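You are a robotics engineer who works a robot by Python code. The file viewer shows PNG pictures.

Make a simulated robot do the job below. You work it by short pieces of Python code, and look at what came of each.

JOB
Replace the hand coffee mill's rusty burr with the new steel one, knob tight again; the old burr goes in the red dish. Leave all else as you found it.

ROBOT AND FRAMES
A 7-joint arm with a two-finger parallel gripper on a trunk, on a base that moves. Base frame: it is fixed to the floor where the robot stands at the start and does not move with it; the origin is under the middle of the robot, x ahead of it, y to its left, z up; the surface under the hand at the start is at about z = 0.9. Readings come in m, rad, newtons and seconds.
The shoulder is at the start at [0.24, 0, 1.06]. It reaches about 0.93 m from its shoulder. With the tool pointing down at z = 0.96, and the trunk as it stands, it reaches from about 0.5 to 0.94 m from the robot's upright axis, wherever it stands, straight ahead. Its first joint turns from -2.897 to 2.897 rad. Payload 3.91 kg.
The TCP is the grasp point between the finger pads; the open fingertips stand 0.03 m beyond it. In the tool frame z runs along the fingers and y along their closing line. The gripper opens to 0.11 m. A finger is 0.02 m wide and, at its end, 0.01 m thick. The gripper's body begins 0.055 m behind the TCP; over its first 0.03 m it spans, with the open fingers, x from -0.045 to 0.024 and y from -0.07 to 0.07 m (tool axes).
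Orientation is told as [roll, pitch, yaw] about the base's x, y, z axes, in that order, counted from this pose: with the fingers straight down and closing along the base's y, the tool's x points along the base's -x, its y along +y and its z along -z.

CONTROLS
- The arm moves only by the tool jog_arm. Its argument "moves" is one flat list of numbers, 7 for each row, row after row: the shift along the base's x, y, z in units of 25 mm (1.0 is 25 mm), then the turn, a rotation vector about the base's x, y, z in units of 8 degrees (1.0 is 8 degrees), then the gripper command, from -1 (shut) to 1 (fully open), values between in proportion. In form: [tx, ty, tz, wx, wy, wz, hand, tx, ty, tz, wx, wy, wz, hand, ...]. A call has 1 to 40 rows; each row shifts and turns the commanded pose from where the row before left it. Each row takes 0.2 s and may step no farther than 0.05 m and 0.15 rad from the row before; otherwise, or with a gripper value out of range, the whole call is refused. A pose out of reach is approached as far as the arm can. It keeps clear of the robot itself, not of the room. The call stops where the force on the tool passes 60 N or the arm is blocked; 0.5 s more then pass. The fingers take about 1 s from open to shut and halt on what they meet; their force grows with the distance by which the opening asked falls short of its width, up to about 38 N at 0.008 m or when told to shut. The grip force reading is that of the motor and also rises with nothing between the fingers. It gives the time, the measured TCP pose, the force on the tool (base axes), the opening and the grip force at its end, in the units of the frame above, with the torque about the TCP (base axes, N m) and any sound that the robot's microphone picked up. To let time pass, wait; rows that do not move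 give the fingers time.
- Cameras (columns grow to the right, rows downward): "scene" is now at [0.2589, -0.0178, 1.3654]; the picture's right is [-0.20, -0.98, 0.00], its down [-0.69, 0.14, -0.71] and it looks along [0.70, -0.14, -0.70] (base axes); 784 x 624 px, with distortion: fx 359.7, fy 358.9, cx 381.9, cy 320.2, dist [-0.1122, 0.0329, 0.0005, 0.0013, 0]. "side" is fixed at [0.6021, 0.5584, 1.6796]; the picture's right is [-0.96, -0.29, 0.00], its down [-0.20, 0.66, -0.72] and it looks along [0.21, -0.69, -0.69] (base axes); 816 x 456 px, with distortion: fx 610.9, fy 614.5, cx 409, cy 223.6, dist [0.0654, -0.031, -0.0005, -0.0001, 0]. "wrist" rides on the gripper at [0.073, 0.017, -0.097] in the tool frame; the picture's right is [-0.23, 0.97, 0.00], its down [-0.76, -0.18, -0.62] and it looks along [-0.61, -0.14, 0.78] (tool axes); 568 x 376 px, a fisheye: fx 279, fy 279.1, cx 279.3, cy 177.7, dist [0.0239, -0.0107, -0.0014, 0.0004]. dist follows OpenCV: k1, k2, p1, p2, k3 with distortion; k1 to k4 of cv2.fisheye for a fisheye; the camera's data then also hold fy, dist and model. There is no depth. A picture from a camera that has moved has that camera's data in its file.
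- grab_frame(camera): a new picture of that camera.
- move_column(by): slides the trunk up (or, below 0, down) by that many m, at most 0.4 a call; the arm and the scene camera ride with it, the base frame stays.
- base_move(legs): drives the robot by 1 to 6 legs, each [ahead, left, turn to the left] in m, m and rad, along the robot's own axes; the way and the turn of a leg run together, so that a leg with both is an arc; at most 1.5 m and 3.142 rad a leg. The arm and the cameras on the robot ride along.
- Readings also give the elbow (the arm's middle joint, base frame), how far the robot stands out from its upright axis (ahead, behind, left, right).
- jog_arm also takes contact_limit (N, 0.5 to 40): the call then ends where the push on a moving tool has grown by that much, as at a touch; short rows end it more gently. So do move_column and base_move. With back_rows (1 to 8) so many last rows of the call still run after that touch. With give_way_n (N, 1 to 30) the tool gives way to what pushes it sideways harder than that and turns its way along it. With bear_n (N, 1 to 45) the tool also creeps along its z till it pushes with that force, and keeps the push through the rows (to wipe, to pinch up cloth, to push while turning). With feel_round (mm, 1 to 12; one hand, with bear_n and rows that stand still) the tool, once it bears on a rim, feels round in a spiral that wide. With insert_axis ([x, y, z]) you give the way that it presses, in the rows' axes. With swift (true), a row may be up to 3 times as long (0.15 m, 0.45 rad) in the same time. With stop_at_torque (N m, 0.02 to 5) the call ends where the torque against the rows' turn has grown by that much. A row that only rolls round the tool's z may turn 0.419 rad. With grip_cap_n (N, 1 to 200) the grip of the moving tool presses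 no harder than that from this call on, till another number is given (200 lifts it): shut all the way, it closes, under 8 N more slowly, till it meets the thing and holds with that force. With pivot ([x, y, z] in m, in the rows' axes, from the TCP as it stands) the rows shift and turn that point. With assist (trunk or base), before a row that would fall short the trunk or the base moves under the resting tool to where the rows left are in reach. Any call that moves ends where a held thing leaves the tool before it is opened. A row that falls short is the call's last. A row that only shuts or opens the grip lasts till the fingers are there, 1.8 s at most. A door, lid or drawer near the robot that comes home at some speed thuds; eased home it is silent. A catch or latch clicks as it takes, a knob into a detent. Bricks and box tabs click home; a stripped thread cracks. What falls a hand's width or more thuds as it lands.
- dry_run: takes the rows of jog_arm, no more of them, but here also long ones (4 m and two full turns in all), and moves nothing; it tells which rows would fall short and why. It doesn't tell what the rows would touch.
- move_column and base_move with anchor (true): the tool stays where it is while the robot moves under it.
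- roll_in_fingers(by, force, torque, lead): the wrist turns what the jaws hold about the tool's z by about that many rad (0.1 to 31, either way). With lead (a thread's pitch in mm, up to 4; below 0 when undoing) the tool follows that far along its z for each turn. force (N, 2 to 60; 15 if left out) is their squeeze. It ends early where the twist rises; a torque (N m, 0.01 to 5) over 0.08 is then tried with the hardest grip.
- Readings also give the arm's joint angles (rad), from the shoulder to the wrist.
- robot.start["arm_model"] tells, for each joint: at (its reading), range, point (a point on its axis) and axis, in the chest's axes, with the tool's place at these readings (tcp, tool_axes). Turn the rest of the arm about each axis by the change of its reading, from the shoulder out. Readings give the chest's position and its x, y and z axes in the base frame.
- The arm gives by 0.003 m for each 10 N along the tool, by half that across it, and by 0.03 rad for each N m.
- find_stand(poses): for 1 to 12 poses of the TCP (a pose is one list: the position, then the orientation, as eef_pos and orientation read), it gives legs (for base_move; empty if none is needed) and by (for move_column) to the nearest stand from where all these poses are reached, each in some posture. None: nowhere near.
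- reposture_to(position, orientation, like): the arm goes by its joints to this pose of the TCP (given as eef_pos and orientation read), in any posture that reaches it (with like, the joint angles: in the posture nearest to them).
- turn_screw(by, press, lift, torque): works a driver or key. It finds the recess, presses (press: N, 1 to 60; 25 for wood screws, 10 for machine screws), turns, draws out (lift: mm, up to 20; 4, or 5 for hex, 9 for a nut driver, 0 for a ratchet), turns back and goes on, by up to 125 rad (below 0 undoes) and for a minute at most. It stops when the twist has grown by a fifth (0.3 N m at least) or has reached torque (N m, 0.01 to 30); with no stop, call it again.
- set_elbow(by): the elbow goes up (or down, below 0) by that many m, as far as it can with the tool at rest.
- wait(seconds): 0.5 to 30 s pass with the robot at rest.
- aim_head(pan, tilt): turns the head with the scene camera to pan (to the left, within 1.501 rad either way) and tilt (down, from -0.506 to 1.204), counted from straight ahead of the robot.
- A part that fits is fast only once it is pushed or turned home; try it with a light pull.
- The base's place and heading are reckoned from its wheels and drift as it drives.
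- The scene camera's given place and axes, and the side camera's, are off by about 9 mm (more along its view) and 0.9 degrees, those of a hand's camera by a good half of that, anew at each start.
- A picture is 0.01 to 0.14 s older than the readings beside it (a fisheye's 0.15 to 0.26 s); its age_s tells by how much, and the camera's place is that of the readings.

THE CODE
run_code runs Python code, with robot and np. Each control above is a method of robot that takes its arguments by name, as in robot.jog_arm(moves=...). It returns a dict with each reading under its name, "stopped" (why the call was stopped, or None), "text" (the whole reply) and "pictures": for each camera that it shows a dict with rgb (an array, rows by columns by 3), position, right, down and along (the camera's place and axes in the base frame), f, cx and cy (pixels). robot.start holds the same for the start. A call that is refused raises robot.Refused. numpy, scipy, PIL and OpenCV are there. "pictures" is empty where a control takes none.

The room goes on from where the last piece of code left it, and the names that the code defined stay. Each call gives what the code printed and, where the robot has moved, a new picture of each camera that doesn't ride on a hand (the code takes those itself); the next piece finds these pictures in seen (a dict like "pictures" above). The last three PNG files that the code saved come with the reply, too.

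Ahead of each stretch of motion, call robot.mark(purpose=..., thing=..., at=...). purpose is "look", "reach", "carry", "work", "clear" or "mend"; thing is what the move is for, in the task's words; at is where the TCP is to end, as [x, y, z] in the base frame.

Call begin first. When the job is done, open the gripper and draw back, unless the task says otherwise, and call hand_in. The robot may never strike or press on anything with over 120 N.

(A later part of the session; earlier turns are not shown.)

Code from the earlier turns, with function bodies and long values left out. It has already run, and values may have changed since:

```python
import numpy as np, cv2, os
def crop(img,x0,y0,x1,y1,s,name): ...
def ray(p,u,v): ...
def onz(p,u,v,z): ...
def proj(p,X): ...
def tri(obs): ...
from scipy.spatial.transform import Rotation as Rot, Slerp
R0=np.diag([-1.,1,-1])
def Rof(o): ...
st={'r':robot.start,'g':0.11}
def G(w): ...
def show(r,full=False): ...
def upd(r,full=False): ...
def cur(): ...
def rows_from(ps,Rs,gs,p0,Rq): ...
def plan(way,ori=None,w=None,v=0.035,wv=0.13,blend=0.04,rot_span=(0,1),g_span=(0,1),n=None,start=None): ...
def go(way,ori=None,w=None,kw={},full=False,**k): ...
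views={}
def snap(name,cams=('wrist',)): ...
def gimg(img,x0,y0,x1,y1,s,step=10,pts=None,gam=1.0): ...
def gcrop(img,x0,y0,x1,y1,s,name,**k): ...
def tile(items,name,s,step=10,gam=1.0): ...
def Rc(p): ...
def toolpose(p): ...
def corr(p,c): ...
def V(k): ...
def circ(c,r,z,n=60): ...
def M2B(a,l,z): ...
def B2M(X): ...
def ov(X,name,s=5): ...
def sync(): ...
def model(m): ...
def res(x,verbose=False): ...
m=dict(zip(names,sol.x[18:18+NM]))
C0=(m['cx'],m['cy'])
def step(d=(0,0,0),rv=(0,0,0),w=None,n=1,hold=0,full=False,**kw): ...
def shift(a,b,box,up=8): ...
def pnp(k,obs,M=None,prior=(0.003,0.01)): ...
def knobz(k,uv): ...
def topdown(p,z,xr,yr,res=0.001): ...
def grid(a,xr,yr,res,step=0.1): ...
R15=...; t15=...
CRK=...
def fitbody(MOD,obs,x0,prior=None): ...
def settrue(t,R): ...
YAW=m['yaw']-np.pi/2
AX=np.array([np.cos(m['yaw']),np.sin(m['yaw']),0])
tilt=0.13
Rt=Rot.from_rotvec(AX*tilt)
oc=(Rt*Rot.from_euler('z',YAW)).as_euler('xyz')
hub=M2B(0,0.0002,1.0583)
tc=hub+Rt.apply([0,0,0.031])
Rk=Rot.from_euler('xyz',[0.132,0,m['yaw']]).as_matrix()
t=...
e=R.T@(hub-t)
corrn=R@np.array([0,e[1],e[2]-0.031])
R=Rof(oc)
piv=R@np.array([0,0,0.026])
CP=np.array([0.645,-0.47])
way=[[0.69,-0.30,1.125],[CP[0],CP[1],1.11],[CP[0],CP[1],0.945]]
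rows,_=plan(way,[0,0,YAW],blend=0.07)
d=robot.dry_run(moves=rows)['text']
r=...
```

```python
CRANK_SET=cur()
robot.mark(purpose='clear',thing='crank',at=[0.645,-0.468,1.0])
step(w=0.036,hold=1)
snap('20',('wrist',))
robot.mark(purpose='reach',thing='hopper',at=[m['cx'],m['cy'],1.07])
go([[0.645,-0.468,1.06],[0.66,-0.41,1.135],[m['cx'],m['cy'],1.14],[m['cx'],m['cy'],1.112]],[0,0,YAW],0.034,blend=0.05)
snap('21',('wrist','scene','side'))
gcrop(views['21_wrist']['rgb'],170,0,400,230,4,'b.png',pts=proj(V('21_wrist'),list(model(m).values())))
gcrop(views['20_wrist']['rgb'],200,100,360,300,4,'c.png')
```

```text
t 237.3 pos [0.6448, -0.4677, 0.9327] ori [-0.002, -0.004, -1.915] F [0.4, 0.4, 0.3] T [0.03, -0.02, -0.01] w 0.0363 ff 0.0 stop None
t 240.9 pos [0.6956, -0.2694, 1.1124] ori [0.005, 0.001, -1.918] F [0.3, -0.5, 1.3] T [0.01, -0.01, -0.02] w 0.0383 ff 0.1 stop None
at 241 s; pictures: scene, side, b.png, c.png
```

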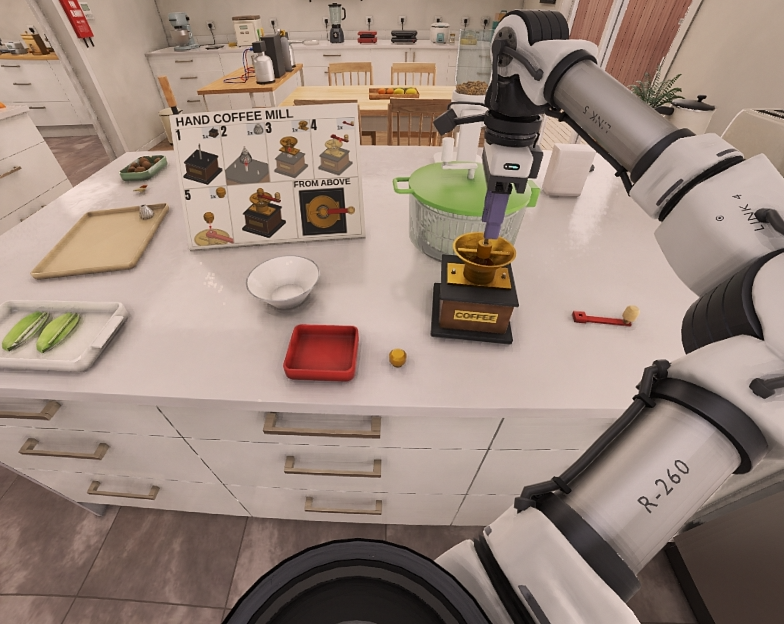

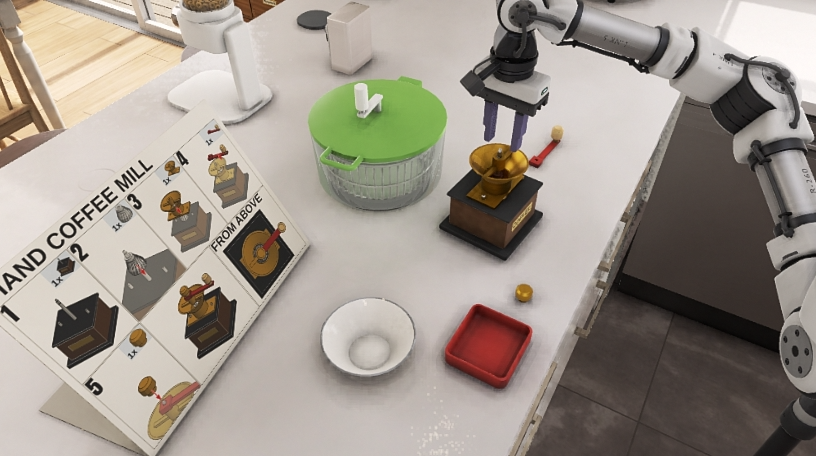

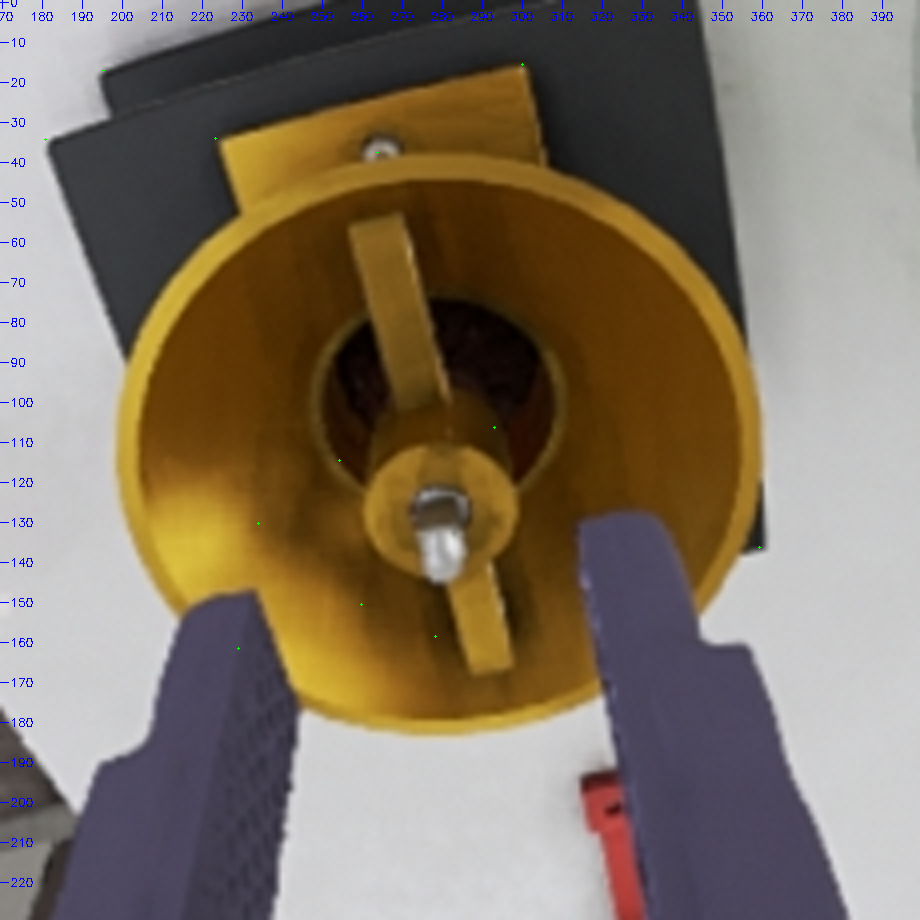

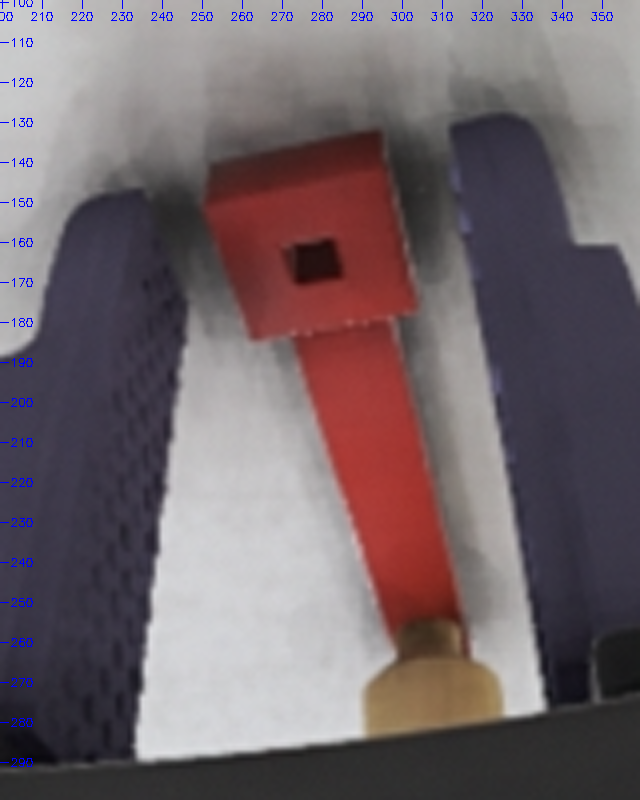

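```python
MM=model(m);MM['tip']=np.array([m['cx'],m['cy'],1.0713]);MM['hubtop']=np.array([m['cx'],m['cy'],1.0572])
t,R=pnp('21_wrist',{'topFL':(181,35.5),'topBR':(361,137.3),'plateFL':(224.2,34.7),'plateBL':(301,15.7),'tip':(280,139.5),'hubtop':(279.5,127.3)},MM,prior=(0.0008,0.002))
settrue(t,R)
go([[m['cx'],m['cy'],1.0705]],[0,0,YAW],0.0383,v=0.012)
snap('22',('wrist','scene','side'))
gcrop(views['22_wrist']['rgb'],140,0,420,260,4,'b.png',pts=proj(V('22_wrist'),list(MM.values())))
```

```text
21_wrist true tcp [ 0.6946 -0.2692  1.1121] [ 0.0026  0.0048 -1.9178] res [ 0.7 -0.8 -0.7 -0.7  0.1 -0.2  0.   0.1 -0.3  0.7 -0.   0.5]
t 242.3 pos [0.6977, -0.2677, 1.0686] ori [0.003, 0.0, -1.917] F [-0.2, 0.3, 0.2] T [0.01, -0.01, 0.0] w 0.0372 ff 0.2 stop None
at 242 s; pictures: scene, side, b.png
```

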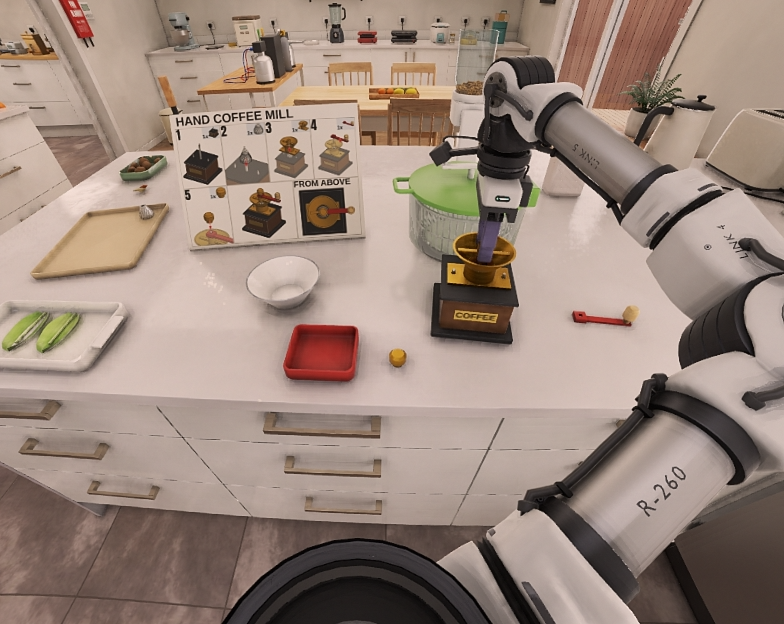

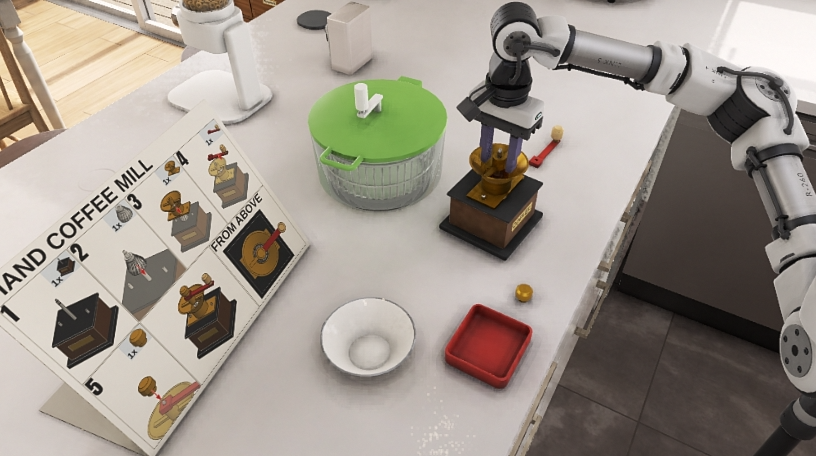

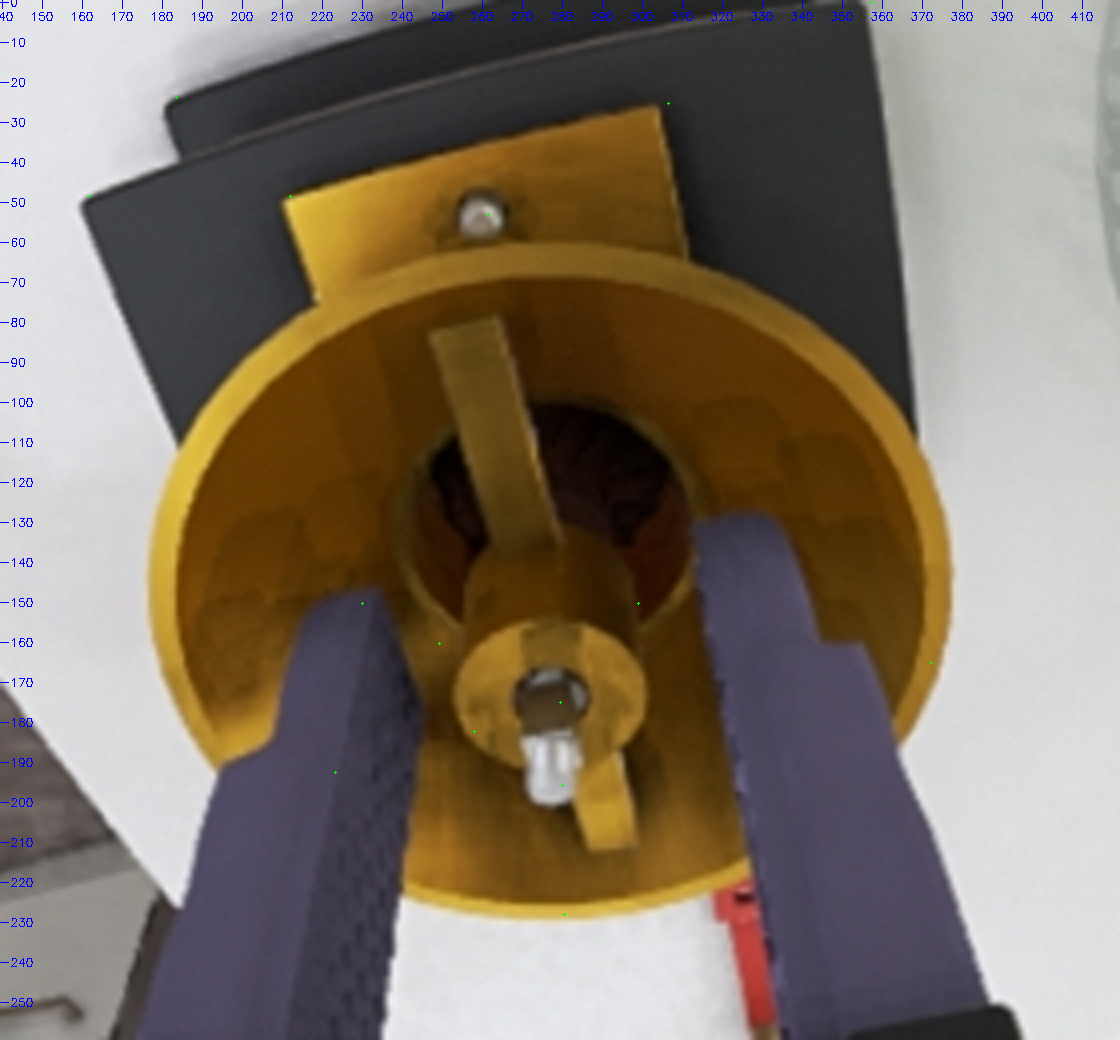

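```python
O22={'topFL':(159.3,50.3),'plateFL':(209.7,49),'plateBL':(304.2,25.5),'pinL':(259.8,53.7),'tip':(277.2,194.8),'hubtop':(277,173.7)}
t,R=pnp('22_wrist',O22,MM,prior=(0.0008,0.002))
e=R.T@(MM['hubtop']-t);print('hub in tool',e.round(4))
r=step(np.clip(R@np.array([e[0],e[1],0]),-0.0015,0.0015),w=0.0,hold=3);print(r['mean force'])
snap('23',('wrist',))
HP=np.array([0.80,-0.10])
robot.mark(purpose='carry',thing='hopper (take it off and stand it on the counter)',at=[HP[0],HP[1],0.988])
r=step((0,0,0.02),n=5,hold=2,contact_limit=8);print(r['mean force'])
snap('24',('wrist','scene','side'))
gcrop(views['24_wrist']['rgb'],140,0,420,260,3,'b.png',pts=proj(V('24_wrist'),list(MM.values())))
tile([(views['24_scene']['rgb'],430,210,530,310),(views['24_side']['rgb'],440,125,545,225)],'a.png',7,gam=.7)
```

```text
22_wrist true tcp [ 0.6971 -0.2679  1.0712] [ 4.2000e-03  1.3000e-03 -1.9182e+00] res [ 1.  -1.1  0.3 -0.  -0.4 -0.  -0.5 -0.3 -0.   0.3  0.   0.8]
hub in tool [-0.0004 -0.0003  0.014 ]
t 243.6 pos [0.6982, -0.2684, 1.07] ori [0.002, 0.0, -1.907] F [-1.6, -0.3, -0.8] T [0.0, 0.0, -0.01] w 0.0216 ff 38.1 stop None
[-0.7, 0.1, 0.02]
t 245.2 pos [0.6971, -0.2697, 1.089] ori [0.002, 0.002, -1.907] F [0.0, -0.1, -2.9] T [0.0, 0.02, 0.02] w 0.0216 ff 37.5 stop None
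[0.11, 0.5, -3.07]
at 245 s; pictures: scene, side, b.png, a.png
```

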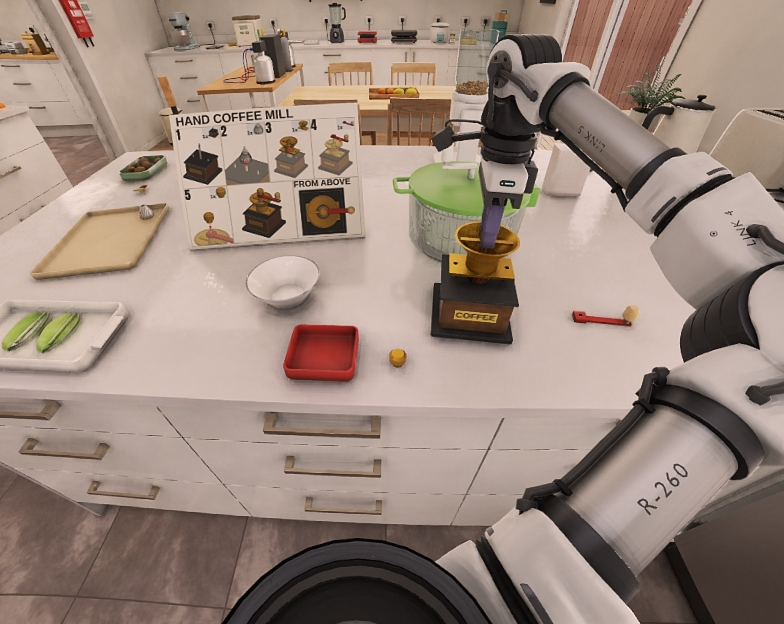

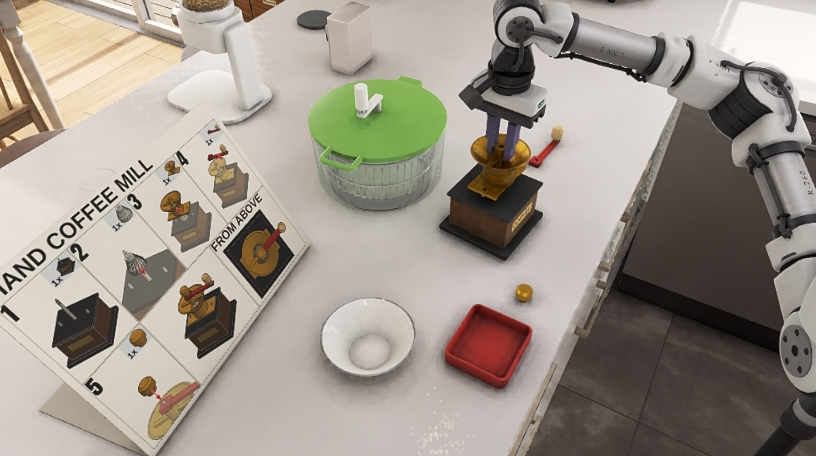

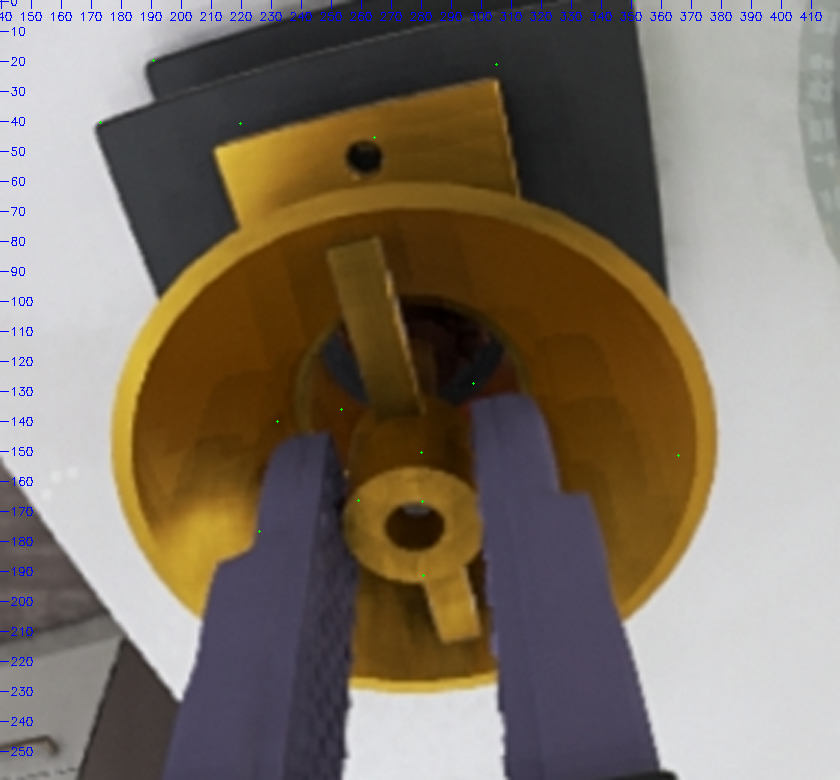

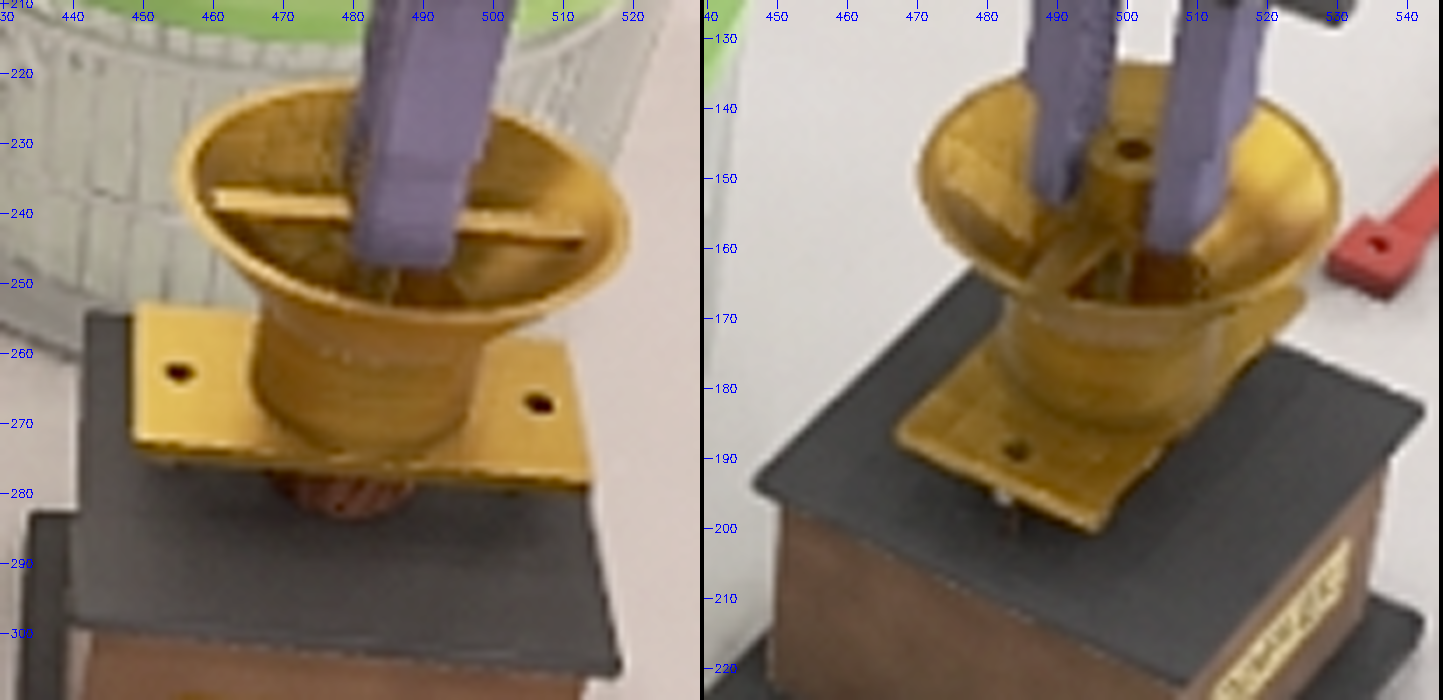

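```python
p,o=cur()
way=[[p[0],p[1],1.195],[HP[0],HP[1],1.17],[HP[0],HP[1],1.0]]
rows,_=plan(way,[0,0,YAW],blend=0.025,v=0.03,rot_span=(0.4,0.9));d=robot.dry_run(moves=rows)['text'];print(len(rows)//7,d)
if 'every row' in d:
    go(way,[0,0,YAW],blend=0.025,v=0.03,rot_span=(0.4,0.9))
    r=step((0,0,-0.018),n=12,contact_limit=4,full=True)
    snap('25',('wrist','scene','side'))
    gcrop(views['25_wrist']['rgb'],140,0,420,260,3,'b.png')
```

```text
21 every row is in reach
t 249.9 pos [0.802, -0.099, 1.0012] ori [0.0, -0.002, -1.912] F [0.2, -0.5, -2.2] T [-0.03, 0.0, -0.01] w 0.0216 ff 38.1 stop None
clock: 252.7
eef_pos: [0.8017, -0.0981, 0.981]
orientation: [0.0, -0.002, -1.912]
force: [0.7, 0.3, -3.2]
torque: [0.0, 0.04, -0.02]
grip_width: 0.0216
finger_force: 38.3
joint angles: [0.925, 1.81, -1.513, 1.463, -1.339, 1.653, -0.674]
elbow: [0.4802, -0.2595, 1.1475]
joints allow a turn about the tool's z of: [3.84, -2.269]
trunk travel left (down, up): [-0.578, 0.105]
robot x, y, heading: [0.0014, 0.003, 0.003]
stands out: [0.866, 0.34, 0.34, 0.34]
chest position: [0.1397, -0.0004, 1.0631]
chest axes: [[1.0, 0.0, -0.0003], [0.0, 1.0, 0.0], [0.0003, 0.0, 1.0]]
head pan, tilt: [-0.197, 0.78]
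at 253 s; pictures: scene, side, b.png
```

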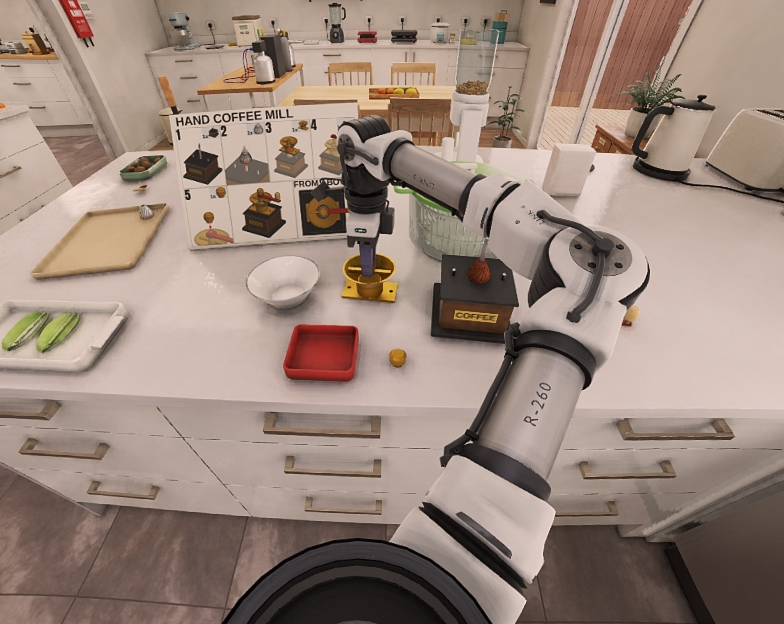

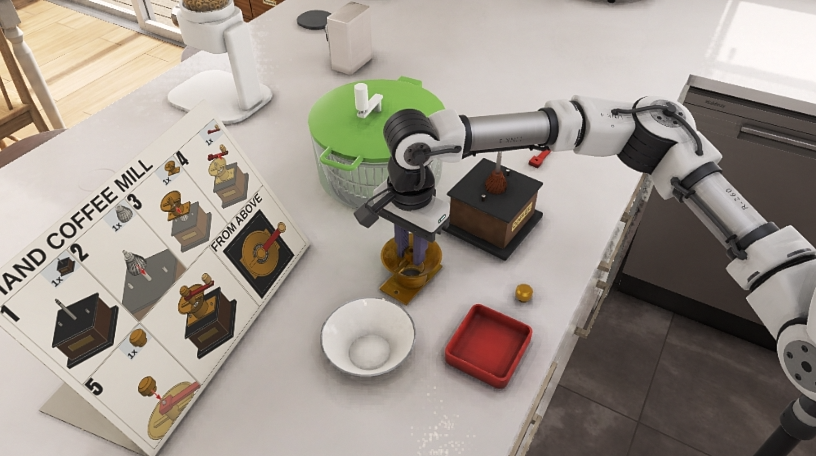

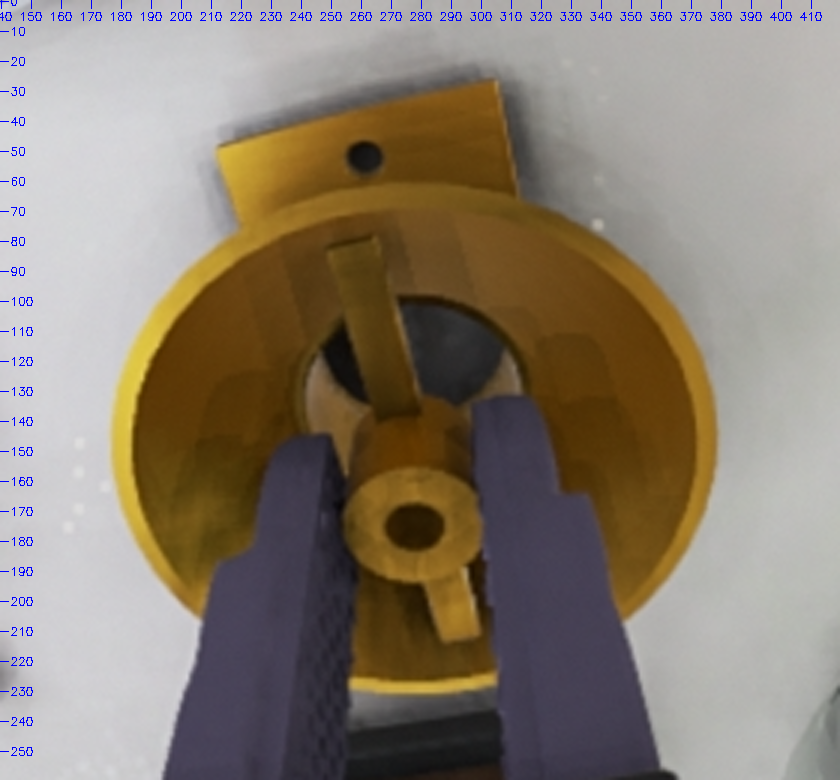

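```python
r=step((0,0,-0.009),n=9,contact_limit=3.5,full=True)
snap('26',('wrist','scene','side'))
tile([(views['26_scene']['rgb'],440,225,525,305),(views['26_side']['rgb'],455,140,535,215)],'a.png',9,gam=.7)
```

```text
clock: 254.2
eef_pos: [0.8018, -0.0982, 0.9808]
orientation: [0.0, 0.0, -1.912]
force: [0.6, -0.1, -1.2]
torque: [-0.01, -0.03, 0.05]
grip_width: 0.0216
finger_force: 37.5
joint angles: [0.925, 1.81, -1.513, 1.461, -1.339, 1.651, -0.674]
elbow: [0.4802, -0.2595, 1.1475]
joints allow a turn about the tool's z of: [3.84, -2.269]
trunk travel left (down, up): [-0.578, 0.105]
robot x, y, heading: [0.0014, 0.003, 0.003]
stands out: [0.866, 0.34, 0.34, 0.34]
chest position: [0.1396, -0.0004, 1.0631]
chest axes: [[1.0, 0.0, -0.0002], [0.0, 1.0, 0.0], [0.0002, 0.0, 1.0]]
head pan, tilt: [-0.197, 0.78]
stopped in row 5: the force on the tool changed by as much as was asked; the commanded pose now lies on the row's line, as far along as the tool got
at 254 s; pictures: scene, side, a.png
```

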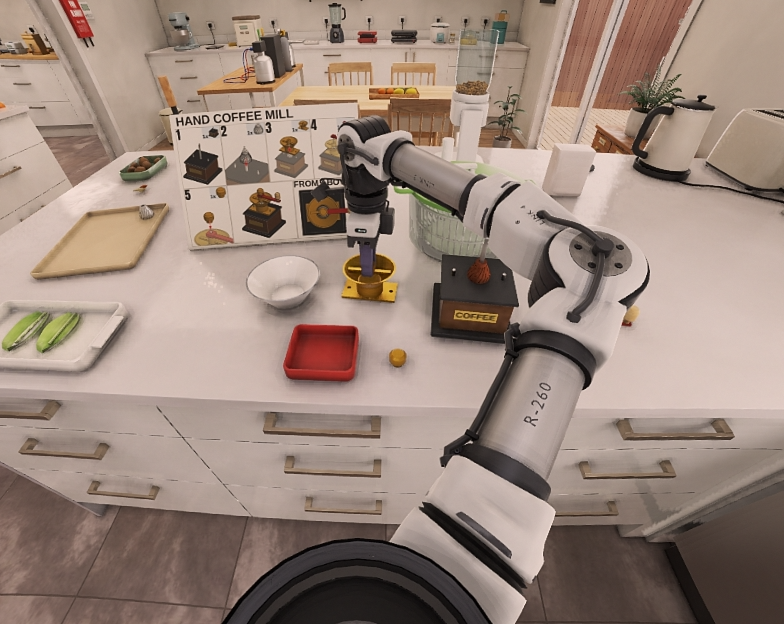

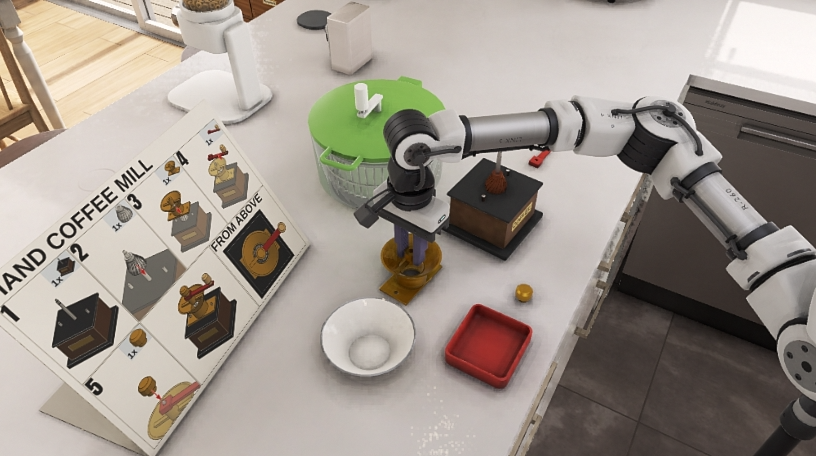

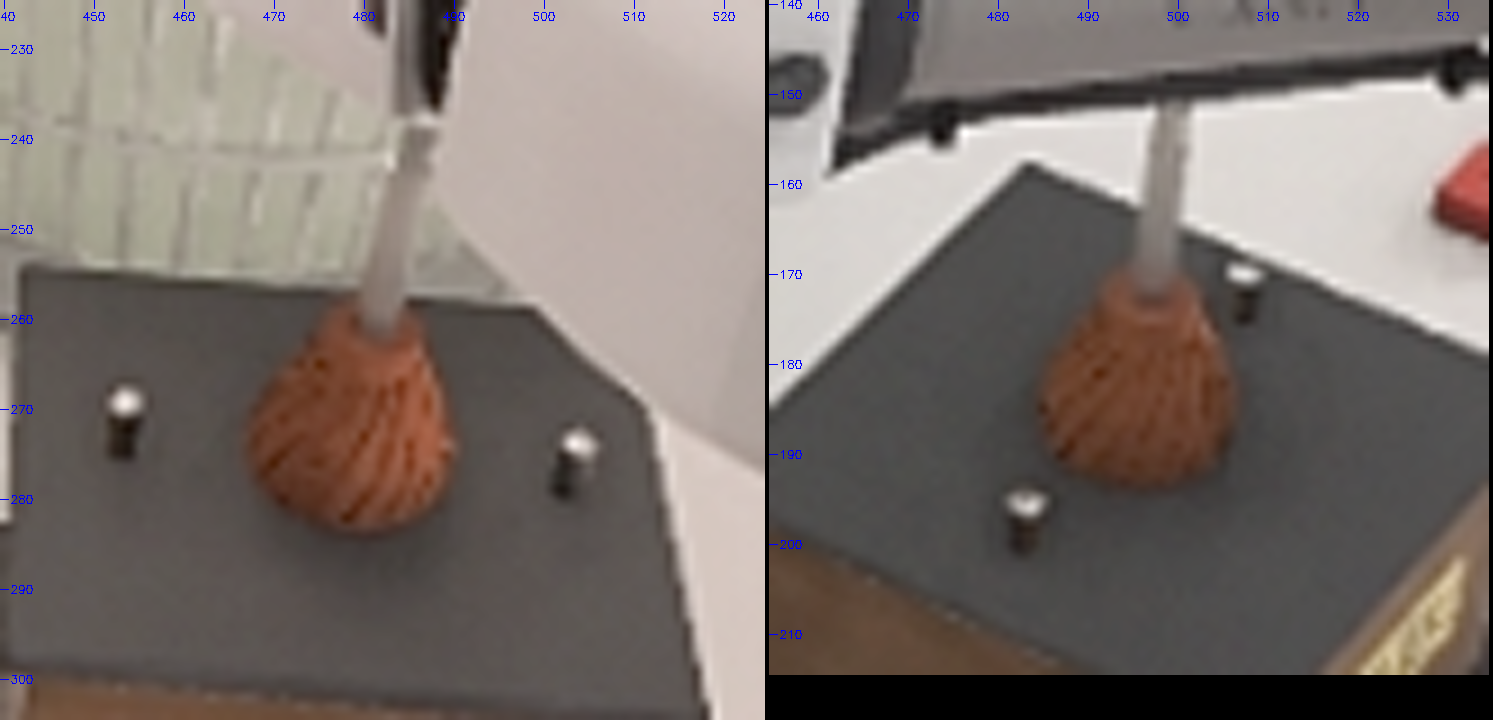

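```python
HOP_SET=cur()
prof=[(0.0185,0.988),(0.0185,0.995),(0.0085,1.018),(0.0085,1.0235)]
X=np.vstack([circ(C0,r_,z_,40) for r_,z_ in prof])
tile([(views['26_scene']['rgb'],460,250,500,290,proj(V('26_scene'),X)),(views['26_side']['rgb'],476,160,516,200,proj(V('26_side'),X))],'a.png',18,gam=.7,step=5)
tile([(views['26_scene']['rgb'],460,250,500,290),(views['26_side']['rgb'],476,160,516,200)],'b.png',18,gam=.7,step=5)
print(B2M(tri([(V('26_scene'),453.3,275),(V('26_side'),482.7,200)])[0]),B2M(tri([(V('26_scene'),503.8,273.7),(V('26_side'),507.3,169.8)])[0]),B2M(tri([(V('26_scene'),453.6,269),(V('26_side'),483.2,195.4)])[0]))
```

```text
[3.41488788e-04 4.09144718e-02 9.87166123e-01] [ 7.11279068e-04 -4.17786836e-02  9.99024120e-01] [-2.61539470e-04  4.23154581e-02  9.99576775e-01]
at 254 s; pictures: a.png, b.png
```

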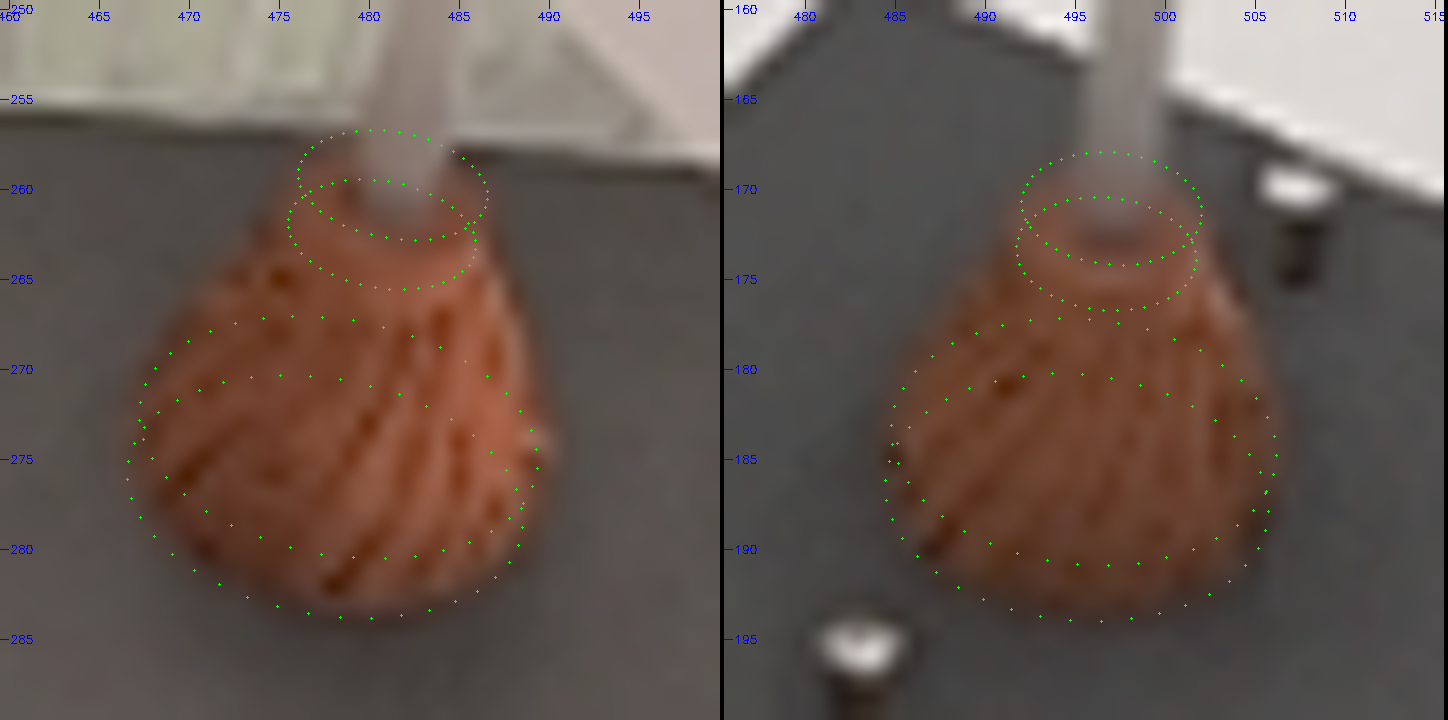

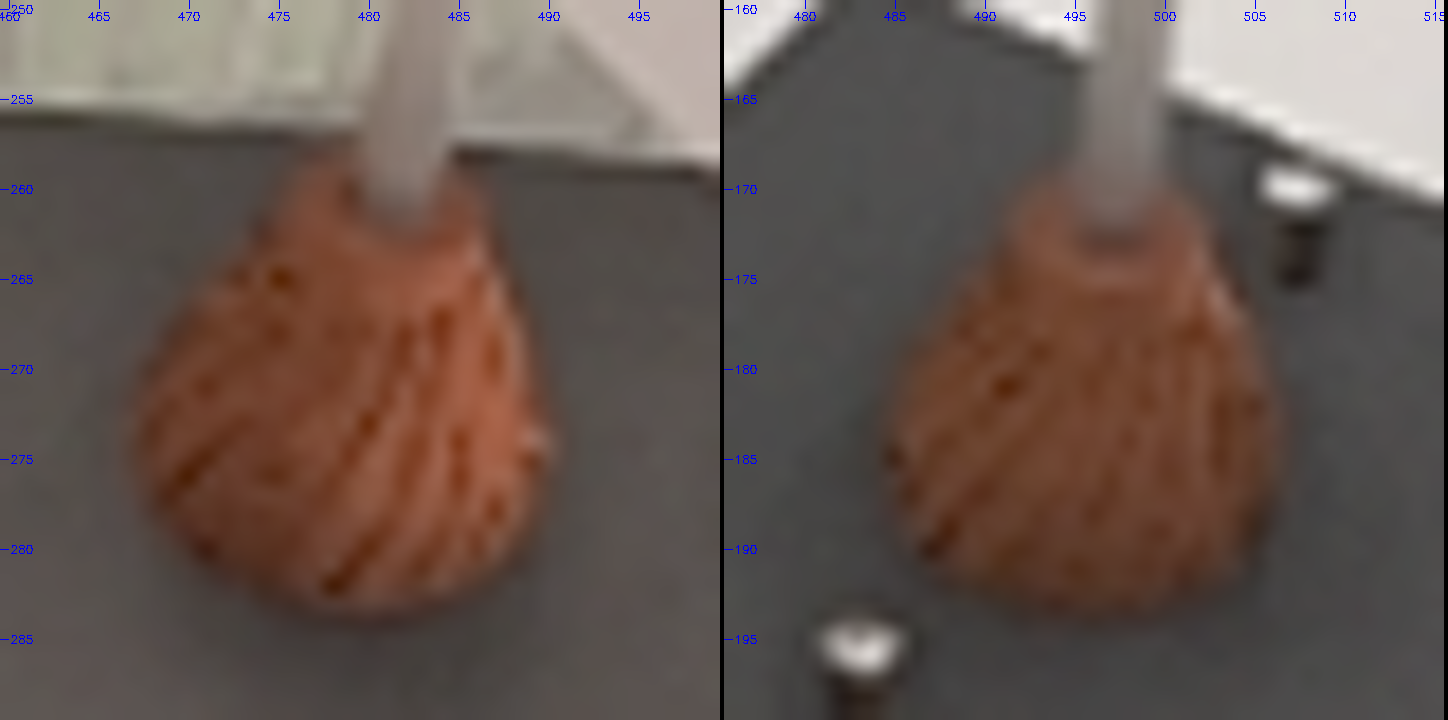

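```python
robot.mark(purpose='clear',thing='hopper',at=[0.80,-0.10,1.05])
step(w=0.036,hold=1)
snap('27',('wrist',))
robot.mark(purpose='reach',thing='rusty burr',at=[m['cx'],m['cy'],1.021])
go([[0.8017,-0.098,1.07],[0.78,-0.135,1.13],[m['cx'],m['cy'],1.14],[m['cx'],m['cy'],1.075]],[0,0,YAW],0.054,blend=0.035,g_span=(0.3,0.8))
snap('28',('wrist','scene','side'))
X=np.vstack([circ(C0,r_,z_,30) for r_,z_ in [(0.0185,0.989),(0.0085,1.022)]]+[list(MM.values())])
gcrop(views['28_wrist']['rgb'],140,0,420,260,4,'b.png',pts=proj(V('28_wrist'),X),gam=.8)
```

```text
t 254.9 pos [0.8, -0.1004, 0.9818] ori [0.0, 0.0, -1.912] F [0.4, 0.9, 0.6] T [-0.02, -0.03, 0.0] w 0.0367 ff 0.1 stop None
t 258.0 pos [0.7005, -0.2688, 1.0755] ori [-0.007, -0.007, -1.92] F [0.2, 0.8, 0.2] T [0.01, -0.01, 0.0] w 0.0537 ff 0.1 stop None
at 258 s; pictures: scene, side, b.png
```

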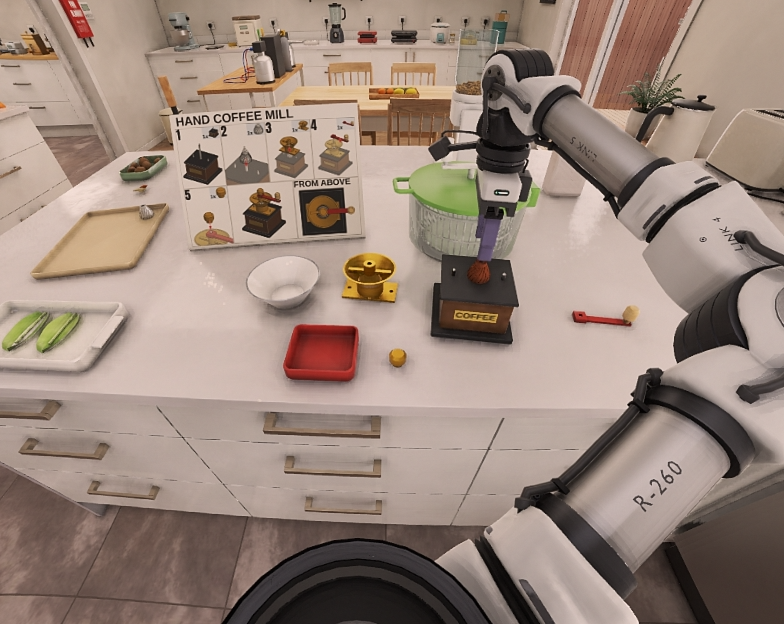

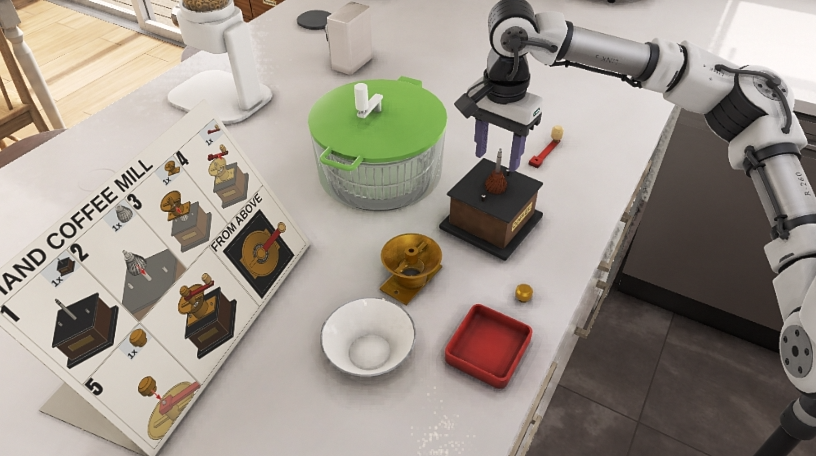

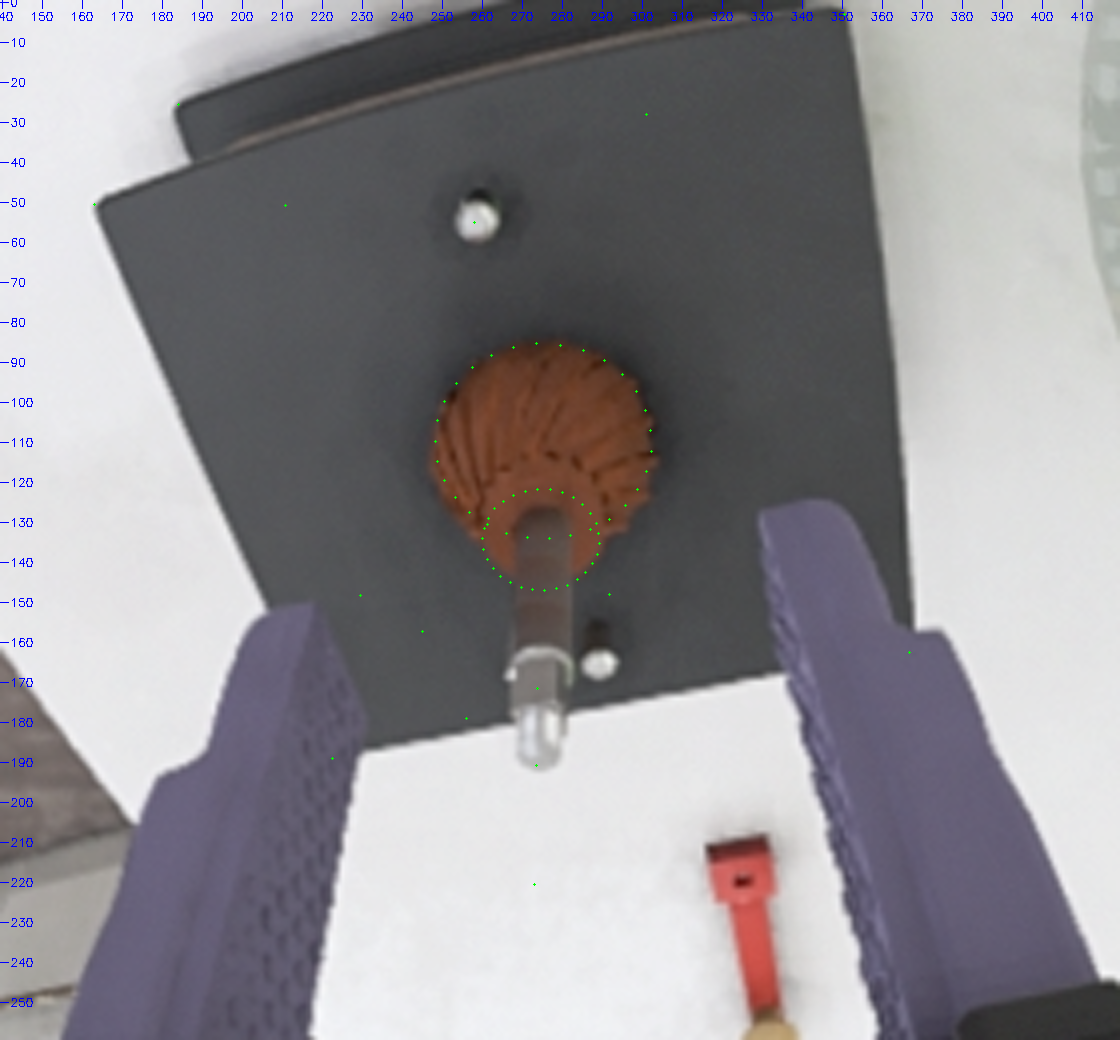

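```python
MM['pinR']=M2B(0,-m['pin'],m['zpin'])
O28={'topFL':(163.2,51),'pinL':(258.7,54.5),'pinR':(289.3,165.3),'tip':(274.2,186.3)}
t,R=pnp('28_wrist',O28,MM,prior=(0.0008,0.002))
settrue(t,R)
go([[m['cx'],m['cy'],1.06],[m['cx'],m['cy'],1.028]],[0,0,YAW],None,v=0.012,blend=0.01,rot_span=(0,.6))
snap('29',('wrist','scene','side'))
X=np.vstack([circ(C0,r_,z_,30) for r_,z_ in [(0.0185,0.989),(0.0085,1.022)]]+[list(MM.values())])
gcrop(views['29_wrist']['rgb'],110,0,420,300,3.5,'b.png',pts=proj(V('29_wrist'),X),gam=.8)
tile([(views['29_scene']['rgb'],440,205,525,305),(views['29_side']['rgb'],455,120,535,215)],'a.png',8,gam=.7)
```

```text
28_wrist true tcp [ 0.6998 -0.2664  1.0795] [-0.0041 -0.0052 -1.9223] res [ 0.9 -1.1 -0.4 -0.5 -0.4  0.6 -0.1  1. ]
t 259.7 pos [0.6964, -0.2693, 1.0243] ori [0.0, 0.005, -1.913] F [-0.7, -0.2, -0.3] T [0.04, 0.02, -0.04] w 0.0537 ff 0.1 stop None
at 260 s; pictures: scene, side, b.png, a.png
```

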